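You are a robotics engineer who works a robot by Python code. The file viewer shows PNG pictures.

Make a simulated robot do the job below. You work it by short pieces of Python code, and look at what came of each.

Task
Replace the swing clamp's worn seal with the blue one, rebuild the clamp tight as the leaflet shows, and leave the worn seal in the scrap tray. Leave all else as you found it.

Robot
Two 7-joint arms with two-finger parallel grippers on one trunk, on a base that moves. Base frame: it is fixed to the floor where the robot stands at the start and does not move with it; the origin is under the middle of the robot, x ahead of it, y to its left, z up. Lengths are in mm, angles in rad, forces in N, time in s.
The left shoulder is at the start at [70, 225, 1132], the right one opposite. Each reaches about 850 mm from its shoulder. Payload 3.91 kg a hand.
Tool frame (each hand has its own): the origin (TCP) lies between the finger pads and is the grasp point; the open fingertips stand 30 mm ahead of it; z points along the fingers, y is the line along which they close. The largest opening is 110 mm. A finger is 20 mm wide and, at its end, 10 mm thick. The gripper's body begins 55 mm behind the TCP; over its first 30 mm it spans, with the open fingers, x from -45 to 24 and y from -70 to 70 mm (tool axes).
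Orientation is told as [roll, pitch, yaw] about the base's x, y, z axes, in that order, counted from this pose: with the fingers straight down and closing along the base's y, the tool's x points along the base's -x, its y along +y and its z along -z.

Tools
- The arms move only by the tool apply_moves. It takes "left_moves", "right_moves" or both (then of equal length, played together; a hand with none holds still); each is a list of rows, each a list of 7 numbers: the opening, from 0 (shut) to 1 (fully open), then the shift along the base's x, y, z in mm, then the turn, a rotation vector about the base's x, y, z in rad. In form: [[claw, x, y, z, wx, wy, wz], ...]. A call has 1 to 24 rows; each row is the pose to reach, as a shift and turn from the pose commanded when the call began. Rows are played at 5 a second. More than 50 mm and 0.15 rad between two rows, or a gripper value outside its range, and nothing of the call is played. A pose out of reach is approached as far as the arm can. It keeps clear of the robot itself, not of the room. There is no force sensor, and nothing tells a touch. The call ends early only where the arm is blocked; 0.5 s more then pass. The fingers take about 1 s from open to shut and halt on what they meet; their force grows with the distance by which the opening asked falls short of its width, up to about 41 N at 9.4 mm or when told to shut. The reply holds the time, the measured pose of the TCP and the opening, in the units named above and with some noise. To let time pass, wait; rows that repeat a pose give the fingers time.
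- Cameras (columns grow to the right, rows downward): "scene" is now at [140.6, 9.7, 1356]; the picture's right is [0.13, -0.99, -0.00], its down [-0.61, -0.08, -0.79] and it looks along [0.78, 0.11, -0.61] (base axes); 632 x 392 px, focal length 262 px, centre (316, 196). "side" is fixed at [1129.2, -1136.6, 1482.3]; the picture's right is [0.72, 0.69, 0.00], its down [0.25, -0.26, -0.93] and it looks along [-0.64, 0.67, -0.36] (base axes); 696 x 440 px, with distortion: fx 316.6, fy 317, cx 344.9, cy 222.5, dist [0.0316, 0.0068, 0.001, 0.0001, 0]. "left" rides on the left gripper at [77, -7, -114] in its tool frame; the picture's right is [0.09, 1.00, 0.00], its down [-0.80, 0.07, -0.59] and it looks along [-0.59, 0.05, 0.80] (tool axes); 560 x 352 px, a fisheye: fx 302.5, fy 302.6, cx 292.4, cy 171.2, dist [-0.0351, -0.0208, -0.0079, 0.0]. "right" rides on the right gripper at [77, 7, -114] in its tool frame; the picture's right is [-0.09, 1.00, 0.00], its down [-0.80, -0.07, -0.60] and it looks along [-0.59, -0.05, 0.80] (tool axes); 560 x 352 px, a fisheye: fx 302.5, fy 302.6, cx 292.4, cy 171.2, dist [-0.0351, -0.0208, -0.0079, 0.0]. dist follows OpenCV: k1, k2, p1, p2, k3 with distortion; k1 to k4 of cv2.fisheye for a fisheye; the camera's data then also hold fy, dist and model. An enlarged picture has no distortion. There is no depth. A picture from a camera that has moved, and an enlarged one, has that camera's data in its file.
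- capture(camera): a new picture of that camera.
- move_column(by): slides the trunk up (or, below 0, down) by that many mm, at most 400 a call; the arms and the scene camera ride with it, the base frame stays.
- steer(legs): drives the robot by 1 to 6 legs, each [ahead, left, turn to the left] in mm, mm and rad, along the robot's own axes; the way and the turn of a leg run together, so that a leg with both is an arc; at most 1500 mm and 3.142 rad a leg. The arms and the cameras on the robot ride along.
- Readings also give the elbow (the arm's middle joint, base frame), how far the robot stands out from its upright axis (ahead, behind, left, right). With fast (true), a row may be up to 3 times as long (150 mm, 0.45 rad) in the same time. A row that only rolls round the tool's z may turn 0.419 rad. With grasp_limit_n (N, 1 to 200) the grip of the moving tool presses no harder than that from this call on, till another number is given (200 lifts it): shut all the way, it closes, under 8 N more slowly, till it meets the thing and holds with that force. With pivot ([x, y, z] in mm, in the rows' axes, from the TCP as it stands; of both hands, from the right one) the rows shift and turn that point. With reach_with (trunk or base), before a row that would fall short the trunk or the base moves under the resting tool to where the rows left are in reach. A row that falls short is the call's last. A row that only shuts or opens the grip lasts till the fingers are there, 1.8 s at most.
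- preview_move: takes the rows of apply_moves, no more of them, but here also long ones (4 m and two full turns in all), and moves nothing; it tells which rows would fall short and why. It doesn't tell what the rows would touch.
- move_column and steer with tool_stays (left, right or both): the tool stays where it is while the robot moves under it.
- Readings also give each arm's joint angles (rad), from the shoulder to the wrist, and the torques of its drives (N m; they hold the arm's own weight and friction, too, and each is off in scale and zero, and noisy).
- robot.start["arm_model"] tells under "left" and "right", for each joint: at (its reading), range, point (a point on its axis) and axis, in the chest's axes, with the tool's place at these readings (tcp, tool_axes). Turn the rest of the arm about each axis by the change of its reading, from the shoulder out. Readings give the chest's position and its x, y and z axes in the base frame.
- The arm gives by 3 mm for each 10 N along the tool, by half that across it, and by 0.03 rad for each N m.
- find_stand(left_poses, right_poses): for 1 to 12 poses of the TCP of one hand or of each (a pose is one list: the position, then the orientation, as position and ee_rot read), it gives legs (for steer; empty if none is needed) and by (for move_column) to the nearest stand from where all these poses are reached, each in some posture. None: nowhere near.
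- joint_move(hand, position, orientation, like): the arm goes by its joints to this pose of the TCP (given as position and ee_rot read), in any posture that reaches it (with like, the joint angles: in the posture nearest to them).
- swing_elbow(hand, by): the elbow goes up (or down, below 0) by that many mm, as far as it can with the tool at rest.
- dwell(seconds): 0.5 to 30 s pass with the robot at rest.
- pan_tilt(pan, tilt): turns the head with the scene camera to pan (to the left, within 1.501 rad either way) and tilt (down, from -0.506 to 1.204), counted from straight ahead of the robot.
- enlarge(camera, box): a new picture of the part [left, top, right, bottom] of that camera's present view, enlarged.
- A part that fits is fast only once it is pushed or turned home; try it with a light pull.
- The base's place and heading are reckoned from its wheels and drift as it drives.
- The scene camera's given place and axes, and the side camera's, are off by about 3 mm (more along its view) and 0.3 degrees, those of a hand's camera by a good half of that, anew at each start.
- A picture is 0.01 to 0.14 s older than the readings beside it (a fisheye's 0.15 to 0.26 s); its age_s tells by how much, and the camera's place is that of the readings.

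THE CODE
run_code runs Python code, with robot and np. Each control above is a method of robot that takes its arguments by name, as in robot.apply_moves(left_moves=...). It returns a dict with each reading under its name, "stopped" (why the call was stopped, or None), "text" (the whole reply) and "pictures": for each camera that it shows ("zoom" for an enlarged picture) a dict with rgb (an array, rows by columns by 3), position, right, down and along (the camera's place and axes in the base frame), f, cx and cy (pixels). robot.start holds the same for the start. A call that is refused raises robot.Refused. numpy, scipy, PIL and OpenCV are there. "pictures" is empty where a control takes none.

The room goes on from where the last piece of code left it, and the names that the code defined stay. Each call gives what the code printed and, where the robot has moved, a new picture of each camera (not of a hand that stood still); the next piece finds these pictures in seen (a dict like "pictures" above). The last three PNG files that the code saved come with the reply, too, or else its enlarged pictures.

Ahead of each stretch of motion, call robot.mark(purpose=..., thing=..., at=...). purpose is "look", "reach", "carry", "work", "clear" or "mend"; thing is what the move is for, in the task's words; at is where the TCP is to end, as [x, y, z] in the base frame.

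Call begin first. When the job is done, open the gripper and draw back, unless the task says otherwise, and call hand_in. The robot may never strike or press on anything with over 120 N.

Request:
begin()

```text
The code runs in /workdir/runs/start0.
t: 0.0
left_position: [524.1, 75.6, 1176.6]
left_ee_rot: [0.0, 0.003, 0.0]
left_gripper_width: 109.6
left_joint angles: [2.595, -0.075, -2.461, 1.121, -1.464, 1.286, 2.313]
left_joint torques: [23.8, 2.08, 2.81, -7.21, 0.03, -0.09, 0.08]
left_elbow: [237.9, 188.0, 1378.5]
right_position: [385.4, -337.2, 1108.5]
right_ee_rot: [0.003, 0.003, 0.0]
right_gripper_width: 109.9
right_joint angles: [-0.042, 2.386, 0.391, 1.957, -1.464, 0.859, 2.194]
right_joint torques: [7.36, 6.57, 4.04, -5.44, 0.0, -0.01, 0.0]
right_elbow: [98.9, -422.8, 1350.9]
trunk travel left (down, up): [-627.0, 313.0]
robot x, y, heading: [-1.7, 2.0, -0.001]
stands out: [576.0, 265.0, 285.0, 508.0]
chest position: [4.3, -1.4, 1131.6]
chest axes: [[1.0, 0.0, -0.0035], [0.0, 1.0, 0.0014], [0.0035, -0.0014, 1.0]]
head pan, tilt: [0.134, 0.654]
at 0 s; pictures: scene, right, left, side
```

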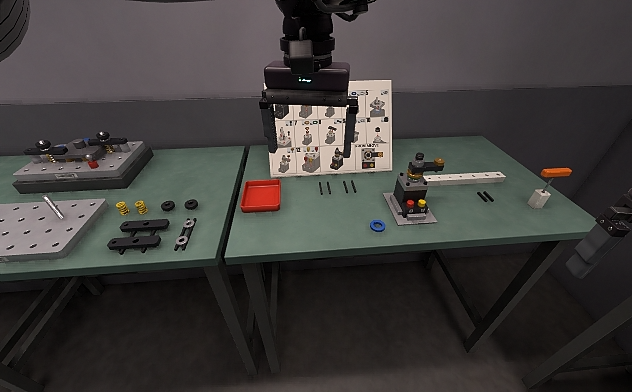

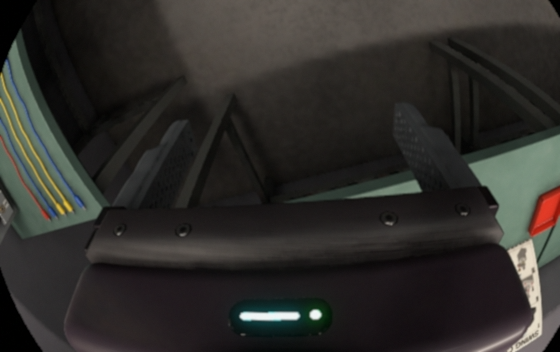

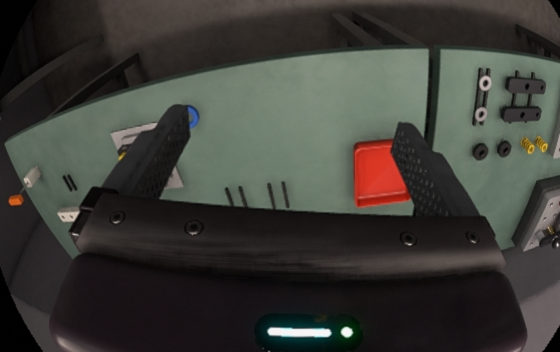

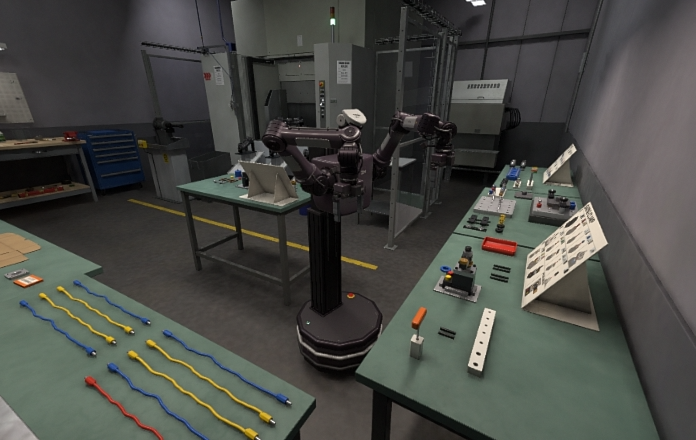

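```python
import numpy as np, cv2
from PIL import Image
print(robot.start.keys())
print(robot.start['arm_model'])
def sv(p,name):
    Image.fromarray(p['rgb']).save(name)
r=robot.enlarge(camera='scene',box=[260,75,400,180]); z=r['pictures']['zoom']; sv(z,'a.png'); print({k:v for k,v in z.items() if k!='rgb'}, z['rgb'].shape)
r=robot.enlarge(camera='scene',box=[360,140,500,240]); sv(r['pictures']['zoom'],'b.png')
r=robot.enlarge(camera='side',box=[400,190,620,400]); sv(r['pictures']['zoom'],'c.png')
```

```text
dict_keys(['stopped', 'text', 't', 'left_position', 'left_ee_rot', 'left_gripper_width', 'left_joint angles', 'left_joint torques', 'left_elbow', 'right_position', 'right_ee_rot', 'right_gripper_width', 'right_joint angles', 'right_joint torques', 'right_elbow', 'trunk travel left (down, up)', 'robot x, y, heading', 'stands out', 'chest position', 'chest axes', 'head pan, tilt', 'pictures', 'arm_model'])
{'left': {'at': [2.59583, -0.07435, -2.46091, 1.12033, -1.46503, 1.28683, 2.31274], 'range': [[-1.15192, 2.96706], [-0.40143, 2.56563], [-2.56563, 2.56563], [0.03491, 2.51327], [-1.46608, 1.46608], [-2.00713, 2.00713], [-3.00197, 3.00197]], 'point': [[66.0, 156.6, 0.2], [66.0, 226.6, 0.1], [112.4, 220.0, 77.0], [233.3, 192.1, 247.6], [465.4, 26.0, 259.9], [514.2, 79.1, 239.1], [514.5, 79.0, 184.1]], 'axis': [[0.0, -1.0, 0.0014], [-0.8565, 0.0007, 0.5161], [-0.5147, 0.0731, -0.8543], [0.5689, 0.7746, -0.2765], [-0.184, -0.2078, -0.9607], [-0.7371, 0.6758, -0.005], [-0.0056, 0.0014, 1.0]], 'slides': [False, False, False, False, False, False, False], 'tcp': [515.2, 78.8, 49.1], 'tool_axes': [[-1.0, 0.0001, -0.0056], [0.0001, 1.0, -0.0014], [0.0056, -0.0014, -1.0]]}, 'right': {'at': [-0.04119, 2.38639, 0.39148, 1.95704, -1.46468, 0.85835, 2.1944], 'range': [[-1.15192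, 2.96706], [-0.40143, 2.56563], [-2.56563, 2.56563], [0.03491, 2.51327], [-1.46608, 1.46608], [-2.00713, 2.00713], [-3.00197, 3.00197]], 'point': [[66.0, -153.4, 0.6], [66.0, -223.4, 0.7], [68.5, -285.0, 66.3], [92.9, -423.2, 223.8], [344.0, -286.8, 220.5], [377.4, -333.0, 171.8], [377.8, -333.1, 116.8]], 'axis': [[0.0, -1.0, 0.0014], [-0.9993, 0.0001, 0.0377], [0.0274, -0.6844, 0.7286], [-0.3573, 0.674, 0.6466], [0.3771, -0.5292, 0.7601], [0.8118, 0.584, 0.0038], [0.006, -0.0019, -1.0]], 'slides': [False, False, False, False, False, False, False], 'tcp': [378.6, -333.4, -18.2], 'tool_axes': [[-1.0, 0.0, -0.006], [0.0, 1.0, -0.0019], [0.006, -0.0019, -1.0]]}}
{'position': array([ 140.6,    9.7, 1356. ]), 'right': array([ 0.1343, -0.9909, -0.0019]), 'down': array([-0.6056, -0.0806, -0.7917]), 'along': array([ 0.7843,  0.1075, -0.6109]), 'f': 979.3, 'cx': 263.7, 'cy': 451.7, 'age_s': 0.033} (392, 632, 3)
at 0 s; pictures: a.png, b.png, c.png
```

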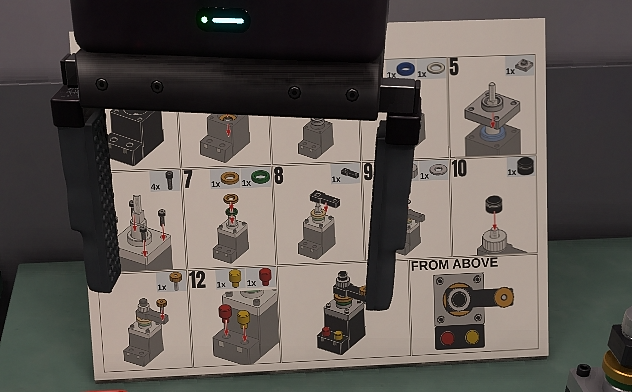

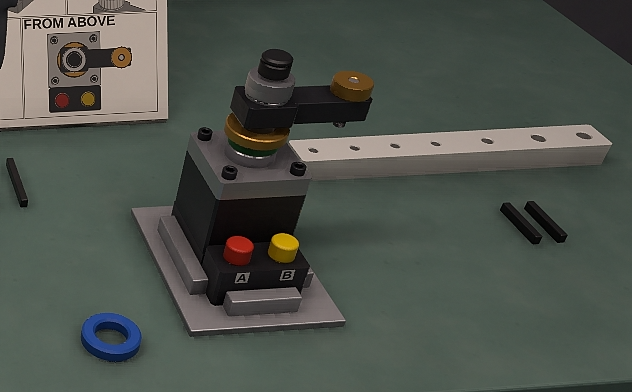

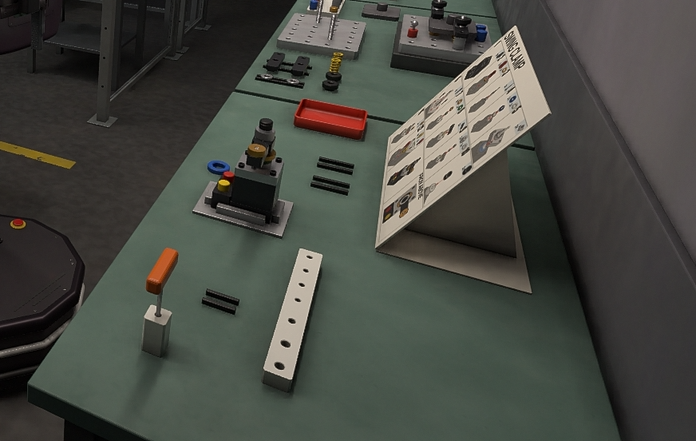

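```python
def Z(cam,box,name=None):
    r=robot.enlarge(camera=cam,box=[float(b) for b in box]); z=r['pictures']['zoom']
    if name: sv(z,name)
    return z
Z('scene',[335,82,400,122],'a.png');
Z('scene',[270,115,335,155],'b.png');
Z('scene',[330,135,400,178],'c.png');
```

```text
at 0 s; pictures: a.png, b.png, c.png
```

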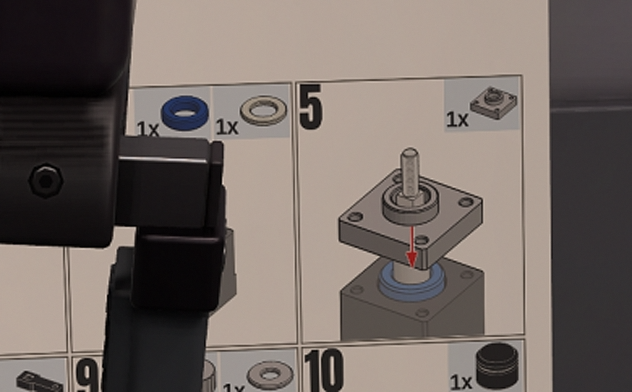

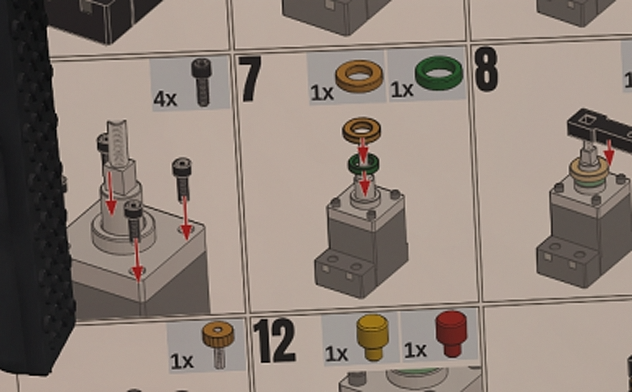

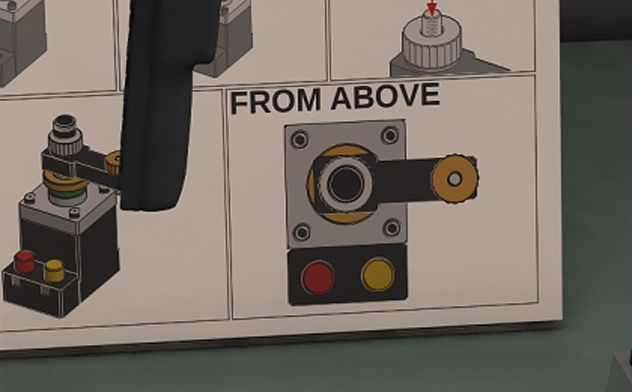

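```python
Z('scene',[385,148,465,198],'a.png');
Z('side',[420,235,500,305],'b.png');
Z('side',[515,200,615,310],'c.png');
```

```text
at 0 s; pictures: a.png, b.png, c.png
```

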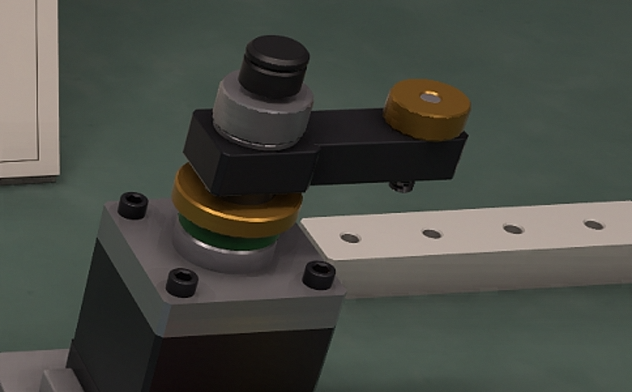

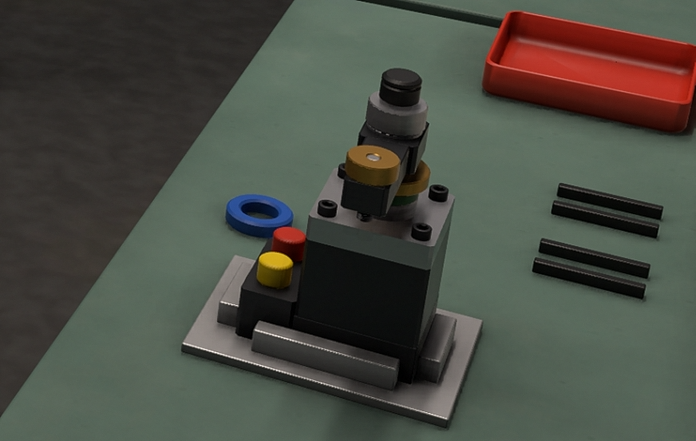

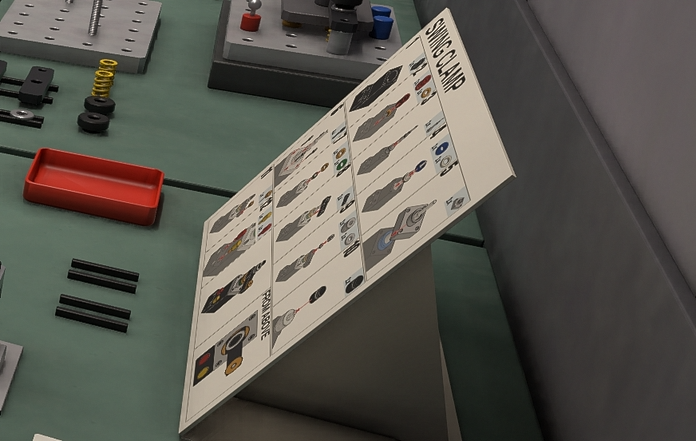

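```python
Z('scene',[470,150,590,220],'a.png');
Z('side',[400,295,510,385],'b.png');
Z('scene',[230,165,400,245],'c.png');
```

```text
at 0 s; pictures: a.png, b.png, c.png
```

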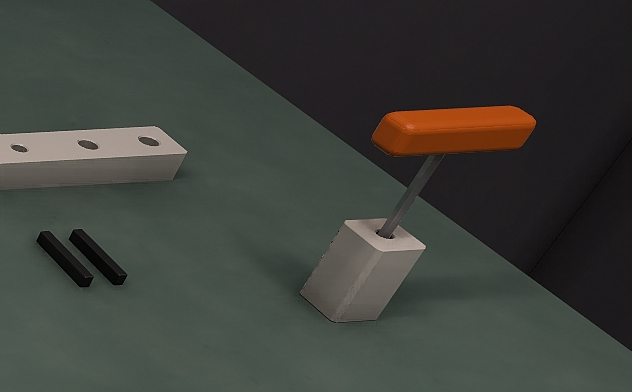

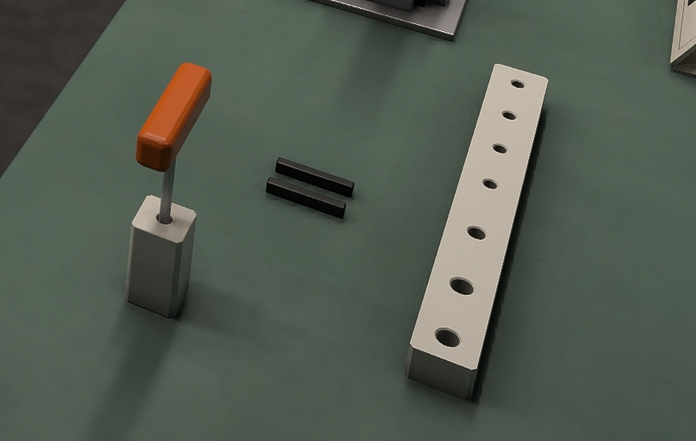

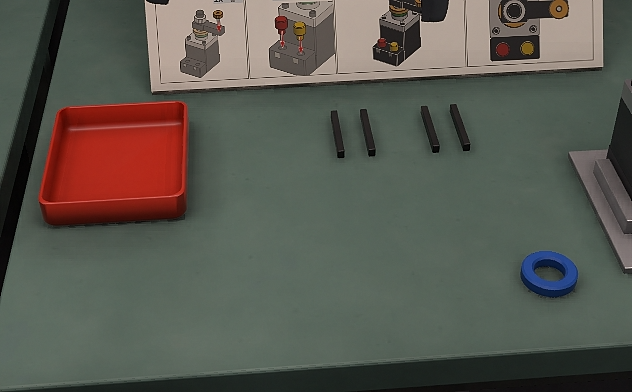

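```python
from scipy.spatial.transform import Rotation as Rot
from scipy.optimize import least_squares
import pickle, time
def ray(p,u,v):
    x=(u-p['cx'])/p['f']; y=(v-p['cy'])/p.get('fy',p['f'])
    if 'dist' in p and p['dist'] is not None:
        K=np.array([[p['f'],0,p['cx']],[0,p.get('fy',p['f']),p['cy']],[0,0,1.]])
        pts=np.array([[[u,v]]],float)
        if len(p['dist'])==4: x,y=cv2.fisheye.undistortPoints(pts,K,np.array(p['dist'],float))[0,0]
        else: x,y=cv2.undistortPoints(pts,K,np.array(p['dist'],float))[0,0]
    d=np.array(p['along'])+x*np.array(p['right'])+y*np.array(p['down'])
    return np.array(p['position'],float), d/np.linalg.norm(d)
def proj(p,P):
    P=np.atleast_2d(np.array(P,float))-np.array(p['position'])
    c=np.stack([P@np.array(p['right']),P@np.array(p['down']),P@np.array(p['along'])],1)
    if 'dist' in p and p['dist'] is not None:
        K=np.array([[p['f'],0,p['cx']],[0,p.get('fy',p['f']),p['cy']],[0,0,1.]])
        if len(p['dist'])==4: return cv2.fisheye.projectPoints(c[:,None,:],np.zeros(3),np.zeros(3),K,np.array(p['dist'],float))[0][:,0]
        return cv2.projectPoints(c[:,None,:],np.zeros(3),np.zeros(3),K,np.array(p['dist'],float))[0][:,0]
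    return np.stack([p['cx']+p['f']*c[:,0]/c[:,2],p['cy']+p.get('fy',p['f'])*c[:,1]/c[:,2]],1)
def tri(*obs):
    A=np.zeros((3,3));b=np.zeros(3);R=[]
    for p,u,v in obs:
        o,d=ray(p,u,v); M=np.eye(3)-np.outer(d,d); A+=M;b+=M@o;R.append((o,M))
    P=np.linalg.solve(A,b)
    return P.round(1),[round(float(np.linalg.norm(M@(P-o))),1) for o,M in R]
def onz(p,u,v,z):
    o,d=ray(p,u,v); return o+d*(z-o[2])/d[2]
s1=Z('scene',[385,148,465,198]); d1=Z('side',[420,235,500,305])
s2=Z('scene',[470,150,590,220]); d2=Z('side',[400,295,510,385])
s3=Z('scene',[230,165,400,245]); s4=Z('scene',[360,140,500,240])
print('cap top',tri((s1,277,51),(d1,401,77)))
print('thumb',tri((s1,429,97),(d1,373,157)))
print('scr FR',tri((s1,319,269),(d1,327,204)))
print('scr BL',tri((s1,133,200),(d1,439,189)))
print('red',tri((s4,238,244),(d1,289,235)))
print('yel',tri((s4,285,241),(d1,274,260)))
print('blue',tri((s4,111,331),(d1,259,209)))
print('plate FR',tri((s4,345,320),(d1,181,346)))
print('plate FL',tri((s4,189,332),(d1,234,256)))
print('hole7',tri((s2,149,141),(d2,447,337)))
print('hole6',tri((s2,88,145),(d2,461,286)))
print('hole5',tri((s2,19,148),(d2,476,233)))
print('hole1',tri((s1,350,238),(d2,517,84)))
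print('hole2',tri((s1,431,234),(d2,509,115)))
print('hole3',tri((s1,513,229),(d2,499,149)))
print('hole4',tri((s1,594,225),(d2,490,184)))
print('stand hole',tri((s2,385,234),(d2,164,218)))
print('handle',tri((s2,462,116),(d2,174,102)))
for k in ['scene','side','left','right']: print({a:b for a,b in robot.start['pictures'][k].items() if a!='rgb'})
```

```text
cap top (array([ 769.1, -173.8, 1028.7]), [0.3, 0.3])
thumb (array([ 782.4, -230.1, 1008.2]), [0.3, 0.3])
scr FR (array([ 750.8, -201. ,  957.3]), [0.4, 0.4])
scr BL (array([ 787. , -143.6,  957.2]), [0.5, 0.5])
red (array([ 718.2, -166.6,  911.1]), [0.2, 0.2])
yel (array([ 725.2, -198.8,  911.7]), [0.4, 0.4])
blue (array([661.9, -83.4, 872. ]), [0.3, 0.3])
plate FR (array([ 699.6, -245. ,  866.9]), [0.2, 0.2])
plate FL (array([ 673.9, -137. ,  866.6]), [0.5, 0.5])
hole7 (array([ 943. , -486.4,  883. ]), [1.1, 1.1])
hole6 (array([ 933.9, -447.5,  882.6]), [1.0, 1.0])
hole5 (array([ 924.2, -403.7,  882.7]), [0.8, 0.8])
hole1 (array([ 890.4, -257.5,  882.4]), [0.6, 0.6])
hole2 (array([ 898.3, -291.2,  882.3]), [0.9, 0.9])
hole3 (array([ 906.2, -325.8,  882.4]), [0.6, 0.6])
hole4 (array([ 914.1, -359.8,  882.5]), [1.0, 1.0])
stand hole (array([ 812.8, -542. ,  912.9]), [1.7, 1.7])
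handle (array([ 813.1, -542.9,  986.2]), [1.0, 1.0])
{'position': array([ 140.6,    9.7, 1356. ]), 'right': array([ 0.1343, -0.9909, -0.0019]), 'down': array([-0.6056, -0.0806, -0.7917]), 'along': array([ 0.7843,  0.1075, -0.6109]), 'f': 262.3, 'cx': 316.0, 'cy': 196.0, 'age_s': 0.033}
{'position': array([ 1129.2, -1136.6,  1482.3]), 'right': array([0.723 , 0.6908, 0.    ]), 'down': array([ 0.25  , -0.2616, -0.9322]), 'along': array([-0.644 ,  0.6741, -0.3618]), 'f': 316.6, 'cx': 344.9, 'cy': 222.5, 'fy': 317.0, 'dist': array([0.0316, 0.0068, 0.001 , 0.0001, 0.    ]), 'model': 'radial', 'age_s': 0.038}
{'position': array([ 447.1,   67.4, 1291.8]), 'right': array([-8.840e-02,  9.961e-01,  5.000e-04]), 'down': array([0.8029, 0.071 , 0.5918]), 'along': array([ 0.5895,  0.0527, -0.8061]), 'f': 302.5, 'cx': 292.4, 'cy': 171.2, 'fy': 302.6, 'dist': array([-0.0351, -0.0208, -0.0079,  0.    ]), 'model': 'fisheye', 'age_s': 0.214}
{'position': array([ 310.8, -329.8, 1225.1]), 'right': array([0.0883, 0.9961, 0.0018]), 'down': array([ 0.8024, -0.0721,  0.5923]), 'along': array([ 0.5901, -0.051 , -0.8057]), 'f': 302.5, 'cx': 292.4, 'cy': 171.2, 'fy': 302.6, 'dist': array([-0.0351, -0.0208, -0.0079,  0.    ]), 'model': 'fisheye', 'age_s': 0.227}
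at 0 s; pictures: 017_zoom.png, 018_zoom.png, 019_zoom.png
```

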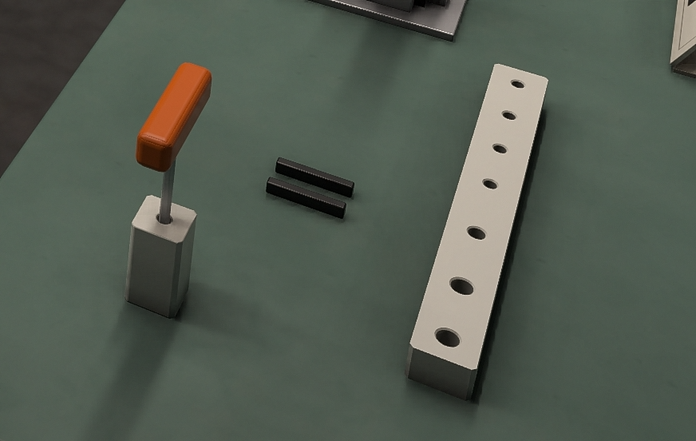

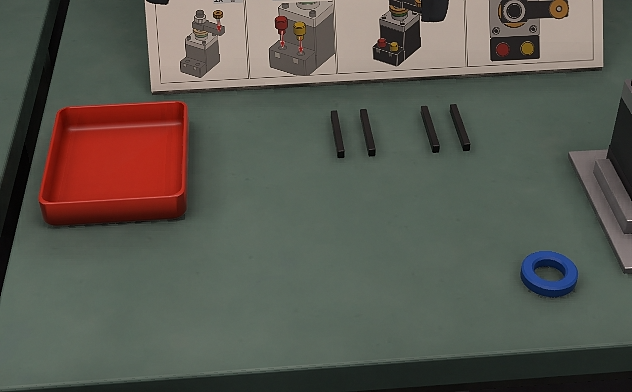

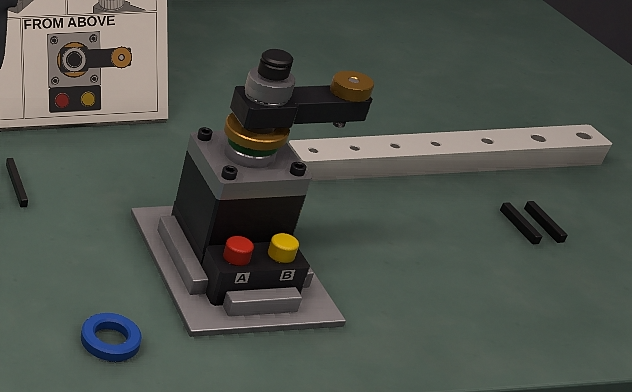

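```python
th=np.arctan2(943-890.4,486.4-257.5); print(th)
ex=np.array([np.cos(th),np.sin(th),0]); ey=np.array([-np.sin(th),np.cos(th),0]); C0=np.array([769.1,-173.8,0])
def T(P): P=np.array(P,float); return np.array([(P-C0)@ex,(P-C0)@ey,P[2]]).round(1)
S0=robot.start['pictures']['scene']
ZT=862
for n,(p,u,v,z) in dict(edgeL=(S0,225,258,ZT),edgeR=(S0,590,232,ZT),backR=(S0,484,137,ZT),
   r1a=(s3,334,111,ZT+5),r1b=(s3,341,153,ZT+5),r2a=(s3,363,110,ZT+5),r2b=(s3,372,151,ZT+5),r3a=(s3,424,107,ZT+5),r3b=(s3,436,148,ZT+5),r4a=(s3,453,105,ZT+5),r4b=(s3,467,146,ZT+5),
   r5a=(s2,42,233,ZT+5),r5b=(s2,88,278,ZT+5),r6a=(s2,75,231,ZT+5),r6b=(s2,122,276,ZT+5),
   trayBL=(s3,57,107,ZT+22),trayBR=(s3,187,101,ZT+22),trayFR=(s3,187,197,ZT+22),trayFL=(s3,39,204,ZT+22),leafL=(s3,152,94,ZT),leafR=(s3,603,70,ZT)).items():
    print(n,T(onz(p,u,v,z)))
print('robot',T([0,0,0]))
AM=robot.start['arm_model']
def fk(h,q,full=False):
    m=AM[h]; R=np.eye(3); t=np.zeros(3); pts=[];axs=[]
    for i in range(7):
        a=np.array(m['axis'][i]);a=a/np.linalg.norm(a);p=np.array(m['point'][i])
        pts.append(R@p+t);axs.append(R@a)
        Ri=Rot.from_rotvec(a*(q[i]-m['at'][i])).as_matrix()
        t=t+R@(p-Ri@p); R=R@Ri
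    P=R@np.array(m['tcp'])+t; RR=R@np.array(m['tool_axes']).T
    return (P,RR,np.array(pts),np.array(axs)) if full else (P,RR)
R0=np.diag([-1.,1,-1])
def Rt(rpy): return Rot.from_euler('xyz',rpy).as_matrix()@R0
def ik(h,P,R,q0):
    rg=np.array(AM[h]['range'])
    def f(q):
        p,r=fk(h,q); return np.r_[(p-P)/100,Rot.from_matrix(r@R.T).as_rotvec()*2,(q-q0)*0.01]
    s=least_squares(f,np.clip(q0,rg[:,0]+1e-3,rg[:,1]-1e-3),bounds=(rg[:,0],rg[:,1]))
    return s.x,np.linalg.norm(s.fun[:6])*100
for h in ['left','right']:
    q0=np.array(AM[h]['at'])
    for trunk in [0,100,200]:
      for dx in [450,520,590]:
        out=[]
        for dy in ([0,150,350] if h=='left' else [50,0,-200,-370]):
            for z in [890,1030]:
                q,e=ik(h,np.array([dx,dy,z-1132-trunk]),Rt([0,0,0]),q0); out.append(round(e,1))
        q,e=ik(h,np.array([dx,0,1000-1132-trunk]),Rt([0,0,0]),q0)
        print(h,trunk,dx,out,q.round(2))
```

```text
0.22587336563102567
edgeL [-152.5  498.1  862. ]
edgeR [-153.9 -435.8  862. ]
backR [ 415.3 -501.6  862. ]
r1a [132.5 243.6 867. ]
r1b [ 70.9 244.1 867. ]
r2a [131.6 217.9 867. ]
r2b [ 71.2 218.  867. ]
r3a [131.2 163.5 867. ]
r3b [ 70.4 164.2 867. ]
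r4a [131.9 137.4 867. ]
r4b [ 70.7 137.8 867. ]
r5a [  32.7 -239.9  867. ]
r5b [ -10.1 -241.3  867. ]
r6a [  32.8 -260.4  867. ]
r6b [ -10.1 -261.5  867. ]
trayBL [136.2 481.7 884. ]
trayBR [135. 371. 884.]
trayFR [  4.5 368.8 884. ]
trayFL [  6.6 479.5 884. ]
leafL [182.4 405.4 862. ]
leafR [183.5 -17.1 862. ]
robot [-710.6  341.6    0. ]
left 0 450 [np.float64(0.0), np.float64(0.0), np.float64(0.0), np.float64(0.0), np.float64(0.0), np.float64(0.0)] [ 2.19  0.17 -1.91  1.63 -1.31  0.6   3.  ]
left 0 520 [np.float64(0.0), np.float64(0.0), np.float64(0.0), np.float64(0.0), np.float64(0.0), np.float64(0.0)] [ 2.24  0.01 -2.16  1.34 -1.17  0.78  2.86]
left 0 590 [np.float64(0.0), np.float64(0.0), np.float64(0.0), np.float64(0.0), np.float64(0.0), np.float64(0.0)] [ 2.12 -0.2  -2.35  0.88 -1.22  0.97  2.61]
left 100 450 [np.float64(0.0), np.float64(0.0), np.float64(0.0), np.float64(0.0), np.float64(0.0), np.float64(0.0)] [ 1.89  0.19 -1.86  1.63 -1.33  0.3   3.  ]
left 100 520 [np.float64(0.0), np.float64(0.0), np.float64(0.0), np.float64(0.0), np.float64(0.0), np.float64(0.0)] [ 2.05  0.01 -2.21  1.39 -1.04  0.59  2.95]
left 100 590 [np.float64(0.0), np.float64(0.0), np.float64(0.0), np.float64(0.0), np.float64(0.0), np.float64(0.0)] [ 1.95 -0.15 -2.32  0.96 -1.08  0.75  2.73]
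left 200 450 [np.float64(0.0), np.float64(0.0), np.float64(0.0), np.float64(0.0), np.float64(0.0), np.float64(0.0)] [ 1.74  0.14 -2.01  1.57 -1.15  0.17  3.  ]
left 200 520 [np.float64(0.0), np.float64(0.0), np.float64(0.0), np.float64(0.0), np.float64(0.0), np.float64(0.0)] [ 1.85 -0.03 -2.28  1.31 -0.93  0.44  2.96]
left 200 590 [np.float64(0.0), np.float64(0.0), np.float64(0.0), np.float64(0.0), np.float64(0.0), np.float64(0.0)] [ 1.74 -0.18 -2.37  0.88 -0.98  0.63  2.75]
right 0 450 [np.float64(105.4), np.float64(96.0), np.float64(74.0), np.float64(66.9), np.float64(0.0), np.float64(0.0), np.float64(0.0), np.float64(0.0)] [-1.15  2.57  1.48  1.93 -1.31  0.35  3.  ]
right 0 520 [np.float64(122.7), np.float64(112.5), np.float64(93.1), np.float64(85.5), np.float64(0.0), np.float64(4.7), np.float64(0.0), np.float64(0.0)] [-1.15  2.57  1.41  1.78 -1.22  0.32  2.86]
right 0 590 [np.float64(147.0), np.float64(135.3), np.float64(118.6), np.float64(109.6), np.float64(29.6), np.float64(32.0), np.float64(0.0), np.float64(8.9)] [-1.15  2.57  1.34  1.65 -1.11  0.3   2.75]
right 100 450 [np.float64(134.6), np.float64(99.3), np.float64(103.0), np.float64(68.1), np.float64(0.0), np.float64(0.0), np.float64(0.0), np.float64(0.0)] [-1.15  2.57  1.19  1.99 -1.02  0.23  3.  ]
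right 100 520 [np.float64(152.9), np.float64(116.2), np.float64(122.5), np.float64(87.1), np.float64(23.3), np.float64(0.0), np.float64(0.0), np.float64(0.0)] [-1.15  2.57  1.14  1.85 -0.95  0.23  2.9 ]
right 100 590 [np.float64(177.5), np.float64(140.1), np.float64(148.4), np.float64(112.3), np.float64(56.4), np.float64(25.4), np.float64(19.7), np.float64(0.0)] [-1.15  2.57  1.09  1.73 -0.85  0.24  2.8 ]
right 200 450 [np.float64(184.0), np.float64(120.4), np.float64(153.4), np.float64(88.8), np.float64(52.7), np.float64(0.0), np.float64(9.9), np.float64(0.0)] [-1.15  2.57  0.9   2.03 -0.72  0.09  2.98]
right 200 520 [np.float64(201.8), np.float64(138.4), np.float64(172.3), np.float64(108.2), np.float64(77.4), np.float64(9.2), np.float64(39.8), np.float64(0.0)] [-1.15  2.57  0.88  1.9  -0.66  0.13  2.89]
right 200 590 [np.float64(225.8), np.float64(163.1), np.float64(197.5), np.float64(134.1), np.float64(108.8), np.float64(42.7), np.float64(75.7), np.float64(6.4)] [-1.15  2.57  0.86  1.79 -0.6   0.16  2.81]
at 0 s; pictures: none, as the robot has not moved
```

```python
np.set_printoptions(suppress=True,linewidth=170,precision=3)
rng=np.random.default_rng(0)
def sols(h,P,R,n=40):
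    rg=np.array(AM[h]['range']); out=[]
    for k in range(n):
        q0=rng.uniform(rg[:,0],rg[:,1]); q,e=ik(h,P,R,q0)
        if e<0.5: out.append(q)
    return out
for h,P in [('right',[520,0,-150]),('left',[520,0,-150])]:
    rg=np.array(AM[h]['range'])
    L=sols(h,np.array(P,float),Rt([0,0,0]),50)
    L.sort(key=lambda q:q[0])
    for q in L:
        _,_,pts,_=fk(h,q,True)
        print(h,q.round(2),'elbow',pts[3].round(0),'marg',np.minimum(q-rg[:,0],rg[:,1]-q)[:6].min().round(2))
```

```text
right [ 2.    0.09 -1.87  1.26 -1.47  0.49  2.71] elbow [ 341. -230.  123.] marg 0.0
right [ 2.    0.08 -1.87  1.26 -1.47  0.49  2.71] elbow [ 341. -230.  123.] marg 0.0
right [ 2.    0.08 -1.87  1.26 -1.47  0.49  2.71] elbow [ 341. -230.  123.] marg 0.0
right [ 2.    0.08 -1.87  1.26 -1.47  0.49  2.71] elbow [ 341. -230.  123.] marg 0.0
right [ 2.    0.08 -1.87  1.26 -1.47  0.49  2.71] elbow [ 341. -230.  123.] marg 0.0
right [ 2.    0.08 -1.87  1.26 -1.47  0.49  2.71] elbow [ 341. -230.  123.] marg 0.0
right [ 2.17  0.04 -2.12  1.35 -1.2   0.7   2.85] elbow [ 319. -217.  164.] marg 0.27
right [ 2.27 -0.01 -2.26  1.41 -1.    0.8   2.97] elbow [ 303. -206.  185.] marg 0.31
right [ 2.29 -0.02 -2.29  1.42 -0.95  0.82  3.  ] elbow [ 299. -203.  190.] marg 0.27
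right [ 2.29 -0.02 -2.29  1.42 -0.95  0.82  3.  ] elbow [ 299. -202.  190.] marg 0.27
right [ 2.44 -0.13 -2.53  1.49 -0.5   0.93 -3.  ] elbow [ 269. -174.  217.] marg 0.03
right [ 2.44 -0.13 -2.53  1.49 -0.5   0.93 -3.  ] elbow [ 269. -174.  217.] marg 0.03
left [ 2.01  0.07 -1.87  1.25 -1.47  0.5   2.71] elbow [341. 230. 123.] marg 0.0
left [ 2.01  0.07 -1.87  1.25 -1.47  0.5   2.71] elbow [341. 230. 123.] marg 0.0
left [ 2.01  0.07 -1.87  1.25 -1.47  0.5   2.71] elbow [341. 230. 123.] marg 0.0
left [ 2.01  0.07 -1.87  1.25 -1.47  0.5   2.71] elbow [341. 230. 123.] marg 0.0
left [ 2.01  0.07 -1.87  1.25 -1.47  0.5   2.71] elbow [341. 230. 123.] marg 0.0
left [ 2.13  0.04 -2.06  1.32 -1.27  0.66  2.81] elbow [325. 221. 153.] marg 0.19
left [ 2.18  0.02 -2.13  1.35 -1.19  0.71  2.86] elbow [318. 216. 164.] marg 0.28
left [ 2.44 -0.13 -2.53  1.48 -0.51  0.94 -3.  ] elbow [269. 175. 216.] marg 0.04
left [ 2.44 -0.13 -2.53  1.48 -0.51  0.94 -3.  ] elbow [269. 175. 216.] marg 0.04
left [ 2.44 -0.13 -2.53  1.48 -0.51  0.94 -3.  ] elbow [269. 175. 216.] marg 0.04
left [ 2.46 -0.15 -2.57  1.49 -0.43  0.95 -2.95] elbow [265. 170. 219.] marg 0.0
left [ 2.46 -0.15 -2.57  1.49 -0.43  0.95 -2.95] elbow [265. 170. 219.] marg 0.0
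left [ 2.46 -0.15 -2.57  1.49 -0.43  0.95 -2.95] elbow [265. 170. 219.] marg 0.0
left [ 2.46 -0.15 -2.57  1.49 -0.43  0.95 -2.95] elbow [265. 170. 219.] marg 0.0
at 0 s; pictures: none, as the robot has not moved
```

```python
from scipy.optimize import minimize
def best(h,P,yaw,q0=np.array([2.0,0.1,-2.0,1.4,-1.1,0.5,0.])):
    rg=np.array(AM[h]['range']); R=Rt([0,0,yaw])
    def f(q):
        p,r=fk(h,q); m=np.minimum(q-rg[:,0],rg[:,1]-q)[:6]
        return np.r_[(p-P)/10,Rot.from_matrix(r@R.T).as_rotvec()*20,0.1*np.exp(-3*m)]
    s=least_squares(f,q0,bounds=(rg[:,0],rg[:,1])); q=s.x
    return q,np.linalg.norm(s.fun[:6])*10,np.minimum(q-rg[:,0],rg[:,1]-q)[:6].min()
for tr in [0,100,200]:
  for D in [450,500,550]:
    o=[]
    for h,x,y,z in [('right',0,0,970),('right',0,0,1090),('right',100,-108,910),('right',100,-214,910),('right',-40,-369,980),('right',-40,-369,1080),('left',0,0,970),('left',0,0,1090),('left',100,150,895),('left',-84,112,895),('left',70,425,920)]:
        q,e,m=best(h,np.array([D+x,y+30,z-1132-tr]),np.pi); o.append(round(float(m),2) if e<1 else -round(e))
    print(tr,D,o, best('right',np.array([D,30,970-1132-tr]),np.pi)[0].round(2))
```

```text
0 450 [0.44, 0.4, 0.35, 0.29, 0.0, -18, 0.42, 0.36, 0.3, 0.28, 0.1] [ 2.28  0.04 -2.1   1.64 -1.02  0.68  0.03]
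0 500 [0.37, 0.29, 0.3, 0.27, 0.06, 0.0, 0.38, 0.3, 0.28, 0.35, 0.12] [ 2.22 -0.03 -2.16  1.41 -1.06  0.73 -0.13]
0 550 [0.26, 0.14, 0.08, 0.2, 0.11, 0.01, 0.33, 0.18, 0.22, 0.34, 0.0] [ 2.14 -0.14 -2.24  1.13 -1.12  0.82 -0.3 ]
100 450 [0.43, 0.44, 0.37, 0.35, 0.11, 0.0, 0.42, 0.42, 0.36, 0.36, 0.24] [ 2.01  0.03 -2.1   1.61 -1.04  0.42  0.  ]
100 500 [0.38, 0.36, 0.33, 0.33, 0.17, 0.06, 0.4, 0.37, 0.34, 0.37, 0.25] [ 1.96 -0.02 -2.13  1.39 -1.07  0.49 -0.15]
100 550 [0.29, 0.25, 0.09, 0.29, 0.21, 0.11, 0.36, 0.31, 0.29, 0.38, 0.15] [ 1.89 -0.11 -2.18  1.11 -1.12  0.57 -0.32]
200 450 [0.4, 0.44, 0.4, 0.41, 0.27, 0.11, 0.41, 0.43, 0.41, 0.41, 0.38] [ 1.71  0.02 -2.09  1.48 -1.06  0.19 -0.1 ]
200 500 [0.37, 0.38, 0.37, 0.39, 0.3, 0.17, 0.4, 0.4, 0.39, 0.42, 0.38] [ 1.67 -0.03 -2.1   1.24 -1.09  0.27 -0.25]
200 550 [0.27, 0.29, -9, 0.06, 0.32, 0.21, 0.37, 0.36, -1, 0.42, -2] [ 1.62 -0.13 -2.13  0.94 -1.13  0.37 -0.43]
at 0 s; pictures: none, as the robot has not moved
```

```python
D0=robot.start['pictures']['side']
for zt in [800,862]:
    print(zt,'corner',onz(D0,314,399,zt).round(0),onz(D0,101,268,zt).round(0), onz(D0,357,372,zt).round(0))
Z('side',[200,250,460,440],'a.png')
tgt=C0-500*ex-40*ey; print(tgt)
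```

```text
800 corner [ 680. -775.  800.] [-471. -975.  800.] [ 702. -642.  800.]
862 corner [ 720. -808.  862.] [-325. -990.  862.] [ 741. -687.  862.]
[ 290.759 -324.763    0.   ]
at 0 s; pictures: a.png
```

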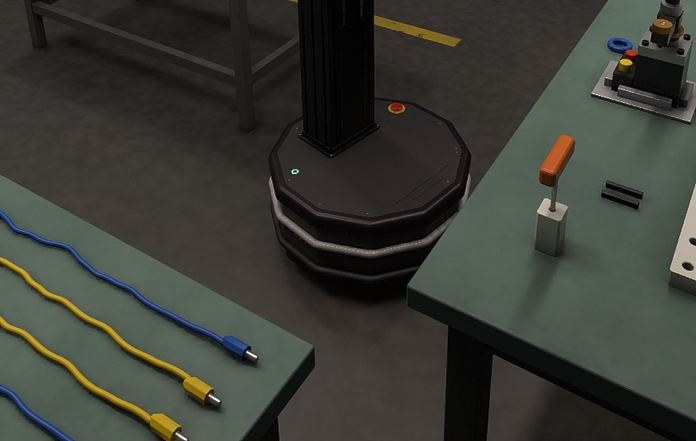

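```python
ref0={'scene':Z('scene',[390,148,460,192]),'side':Z('side',[430,238,490,300])}
robot.mark(purpose='reach',thing='swing clamp',at=[742,-567,1208])
r=robot.move_column(by=100)
net=np.array([tgt[0]+1.7,tgt[1]-2.0]); a=th/2
leg=np.array([[np.cos(a),np.sin(a)],[-np.sin(a),np.cos(a)]])@net/(np.sin(a)/a)
r=robot.steer(legs=[[float(leg[0]),float(leg[1]),float(th+0.001)]]); print(r['text'])
```

```text
t: 4.8
left_position: [773.9, -129.0, 1275.7]
left_ee_rot: [0.004, 0.002, 0.222]
left_gripper_width: 109.6
left_joint angles: [2.595, -0.079, -2.464, 1.117, -1.47, 1.29, 2.306]
left_joint torques: [25.18, 3.1, 2.13, -7.57, -0.14, -0.26, 0.08]
left_elbow: [468.7, -81.4, 1482.0]
right_position: [731.5, -561.6, 1207.7]
right_ee_rot: [0.004, 0.003, 0.224]
right_gripper_width: 109.9
right_joint angles: [-0.042, 2.386, 0.391, 1.957, -1.466, 0.859, 2.192]
right_joint torques: [8.22, 6.72, 4.36, -4.93, -0.09, 0.05, 0.04]
right_elbow: [467.7, -714.2, 1453.7]
trunk travel left (down, up): [-726.0, 214.0]
robot x, y, heading: [275.2, -322.8, 0.227]
stands out: [577.0, 265.0, 284.0, 509.0]
chest position: [285.2, -319.3, 1231.9]
chest axes: [[0.9753, 0.221, -0.0041], [-0.221, 0.9753, 0.0021], [0.0045, -0.0012, 1.0]]
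head pan, tilt: [0.134, 0.654]
at 5 s; pictures: scene, right, left, side, 021_zoom.png, 022_zoom.png
```

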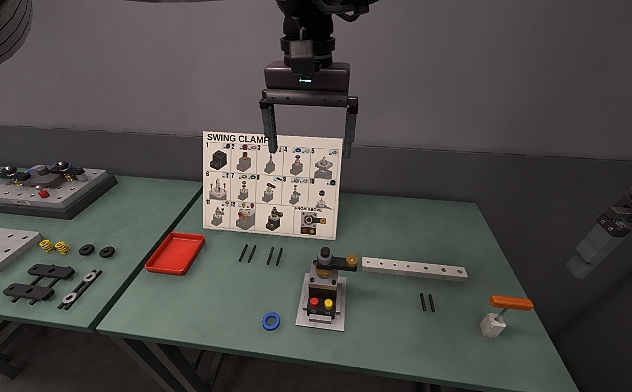

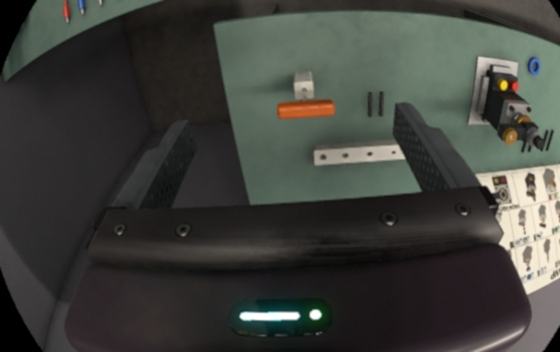

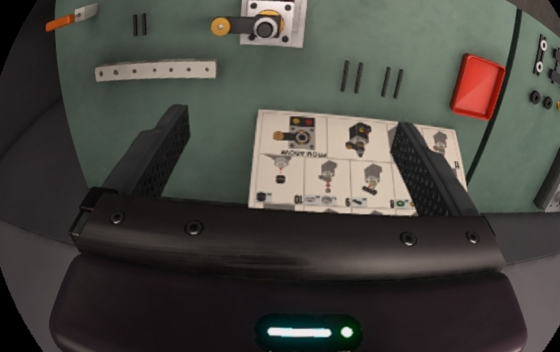

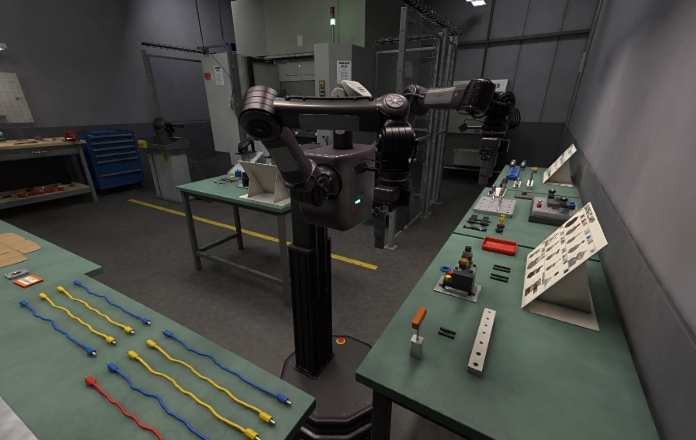

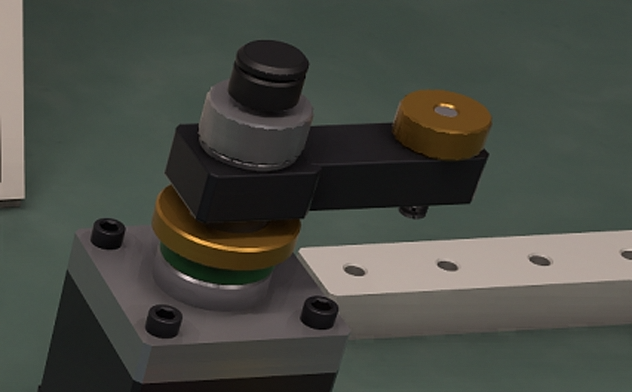

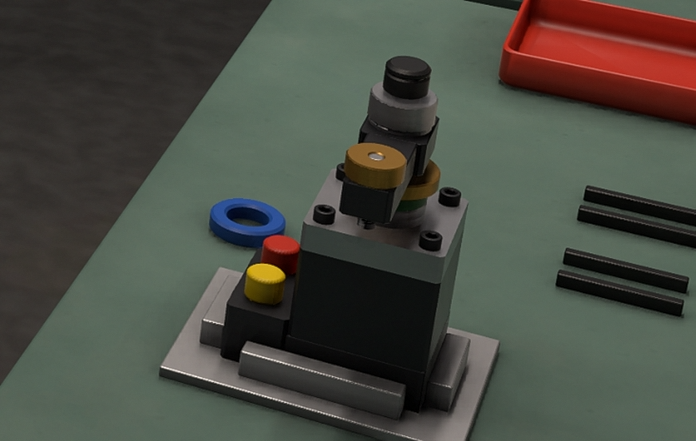

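```python
Z('scene',[200,138,285,182],'a.png');
Z('scene',[262,140,342,184],'b.png');
Z('scene',[255,172,342,214],'c.png');
```

```text
at 5 s; pictures: a.png, b.png, c.png
```

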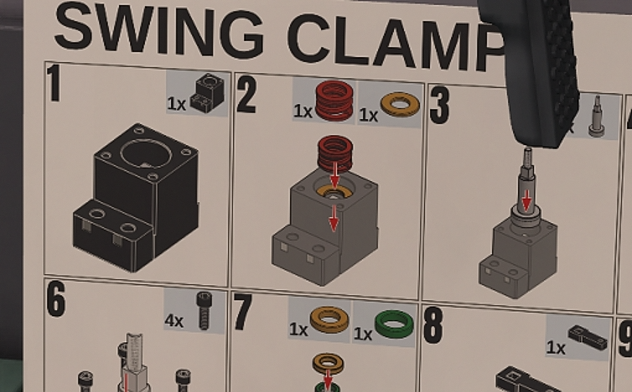

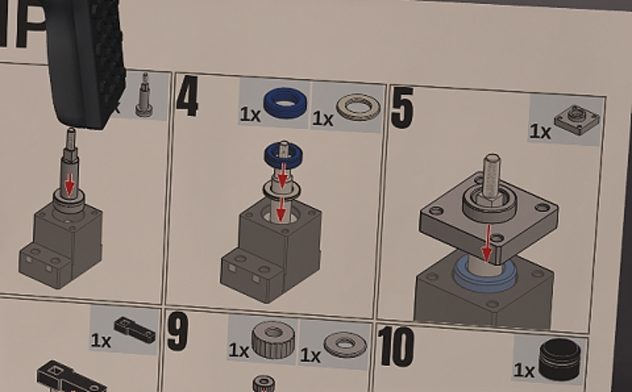

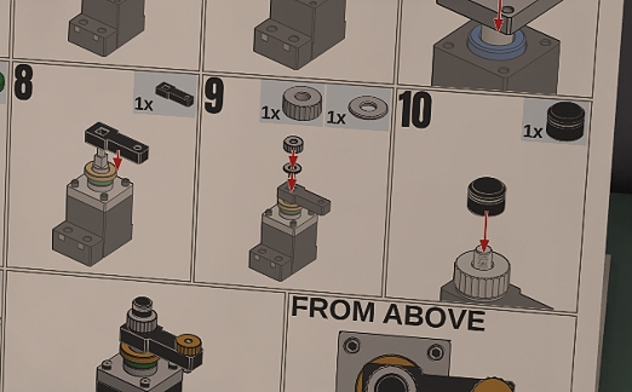

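```python
Z('scene',[200,168,290,232],'a.png');
Z('scene',[255,200,340,240],'b.png');
Z('scene',[290,240,370,295],'c.png');
```

```text
at 5 s; pictures: a.png, b.png, c.png
```

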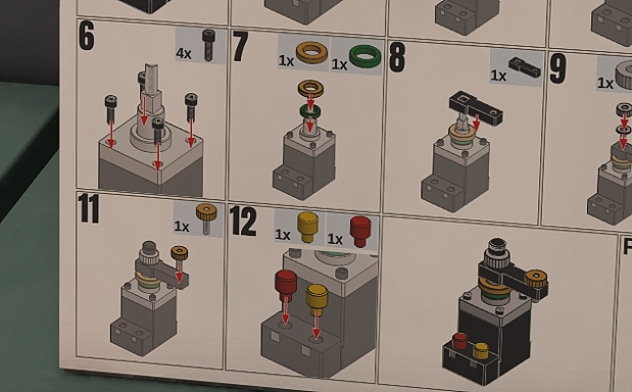

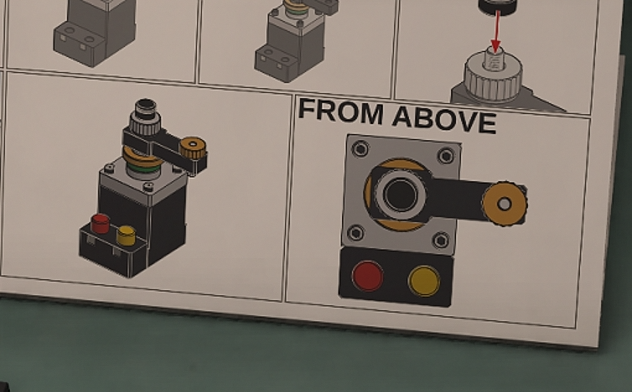

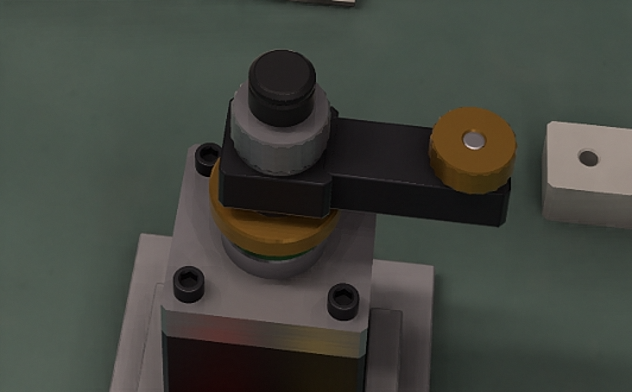

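```python
ST={}
def upd(r):
    for k,v in r.items():
        if k not in ('pictures','text'): ST[k]=v
    return r
def pose(r,h): return np.array(r[h+'_position'],float), Rt(r[h+'_ee_rot'])
DB={}
def Zs(cam,box,key,name=None):
    r=robot.enlarge(camera=cam,box=[float(b) for b in box]); z=dict(r['pictures']['zoom']); z['cam']=cam
    z['read']={k:v for k,v in r.items() if k not in('pictures','text')}
    DB[key]=z
    if name: sv(z,name)
    return z
z=Zs('left',[205,0,315,69],'L0','a.png'); print(z['read'], {k:v for k,v in z.items() if k not in('rgb','read')})
Zs('right',[450,55,560,150],'R0','b.png');
Zs('scene',[280,240,380,335],'S0','c.png');
```

```text
{'stopped': None, '4.31 times; it has an f, cx and cy of its own': ''} {'position': array([ 701.4, -156. , 1390.5]), 'right': array([-0.306,  0.952,  0.006]), 'down': array([0.768, 0.243, 0.592]), 'along': array([ 0.563,  0.185, -0.806]), 'f': 1302.9, 'cx': 448.2, 'cy': 949.0, 'age_s': 0.207, 'cam': 'left'}
at 5 s; pictures: a.png, b.png, c.png
```

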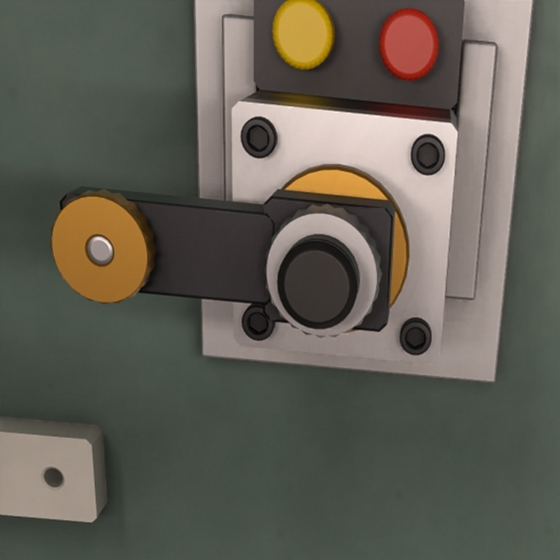

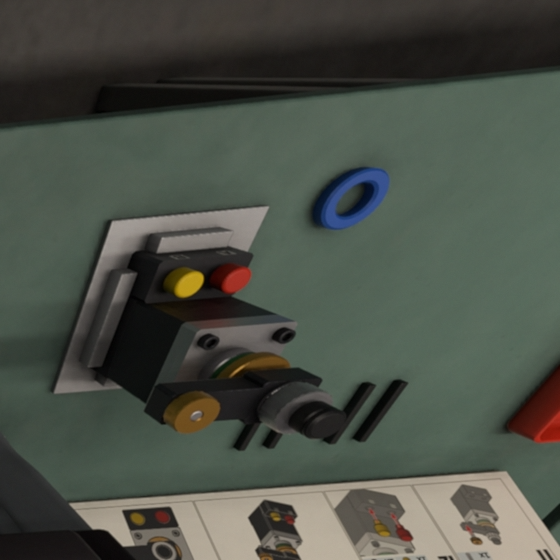

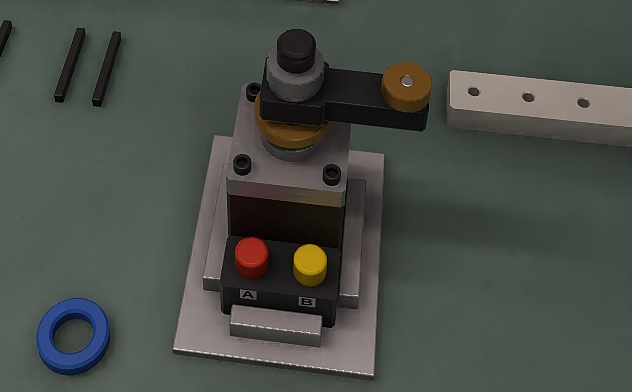

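```python
L0,R0p,S0p=DB['L0'],DB['R0'],DB['S0']
pts={'cap':((317,288),(322,422),(296,43)),'thumb':((99,249),(196,416),(407,81)),'FR':((258,137),(209,343),(331,171)),'FL':((428,155),(284,336),(242,161)),
'red':((410,46),(233,281),(251,251)),'yel':((302,35),(186,283),(310,258))}
for k,(a,b,c) in pts.items():
    print(k,tri((L0,*a),(R0p,*b),(S0p,*c)),tri((L0,*a),(R0p,*b)),tri((L0,*a),(S0p,*c)))
print('BL',tri((L0,416,338),(S0p,254,90)), onz(L0,416,338,957), 'BR',onz(L0,258,324,957), onz(L0,258,137,957), onz(L0,428,155,957))
print('h1',tri((L0,53,477),(S0p,473,91)))
r=robot.capture(camera='left'); print(r['text']); print(r.keys())
for i in range(5):
    r=robot.capture(camera='left'); p=r['pictures']['left']; print(p['position'],p['along'])
```

```text
cap (array([ 767.8, -167. , 1026.8]), [0.6, 0.6, 0.9]) (array([ 768. , -167. , 1027.6]), [0.2, 0.2]) (array([ 768.7, -167. , 1024.4]), [0.2, 0.2])
thumb (array([ 780. , -223.8, 1008.3]), [0.3, 1.7, 1.8]) (array([ 780.4, -223.9, 1009.8]), [0.6, 0.6]) (array([ 780.6, -224.2, 1005.1]), [0.4, 0.4])
FR (array([ 749.1, -194.6,  956.8]), [0.3, 1.6, 1.3]) (array([ 749.4, -194.7,  958.1]), [0.8, 0.8]) (array([ 749. , -194.8,  954.7]), [0.2, 0.2])
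FL (array([ 738.5, -147.7,  956.1]), [0.2, 1.3, 1.2]) (array([ 738.9, -147.7,  957.1]), [0.6, 0.6]) (array([ 738.6, -147.7,  953.9]), [0.1, 0.1])
red (array([ 717.3, -160.5,  909.6]), [0.4, 1.7, 1.4]) (array([ 717.7, -160.4,  910.9]), [0.9, 0.9]) (array([ 717.1, -160.5,  907.2]), [0.2, 0.2])
yel (array([ 724. , -192.2,  909.8]), [0.3, 0.7, 0.9]) (array([ 724.3, -192.1,  910.6]), [0.1, 0.1]) (array([ 724.3, -192.3,  907.5]), [0.0, 0.0])
BL (array([ 786.4, -136.6,  952.1]), [0.0, 0.0]) [ 785.392 -136.829  957.   ] BR [ 796.303 -183.883  957.   ] [ 748.791 -194.738  957.   ] [ 738.277 -147.629  957.   ]
h1 (array([ 890. , -251.5,  878.6]), [0.4, 0.4])
taken
dict_keys(['stopped', 'text', 'taken', 'pictures'])
[ 701.4 -156.  1390.5] [ 0.563  0.185 -0.806]
[ 701.4 -156.  1390.5] [ 0.563  0.185 -0.806]
[ 701.4 -156.  1390.5] [ 0.563  0.185 -0.806]
[ 701.4 -156.  1390.5] [ 0.563  0.185 -0.806]
[ 701.4 -156.  1390.5] [ 0.563  0.185 -0.806]
at 5 s; pictures: none, as the robot has not moved
```

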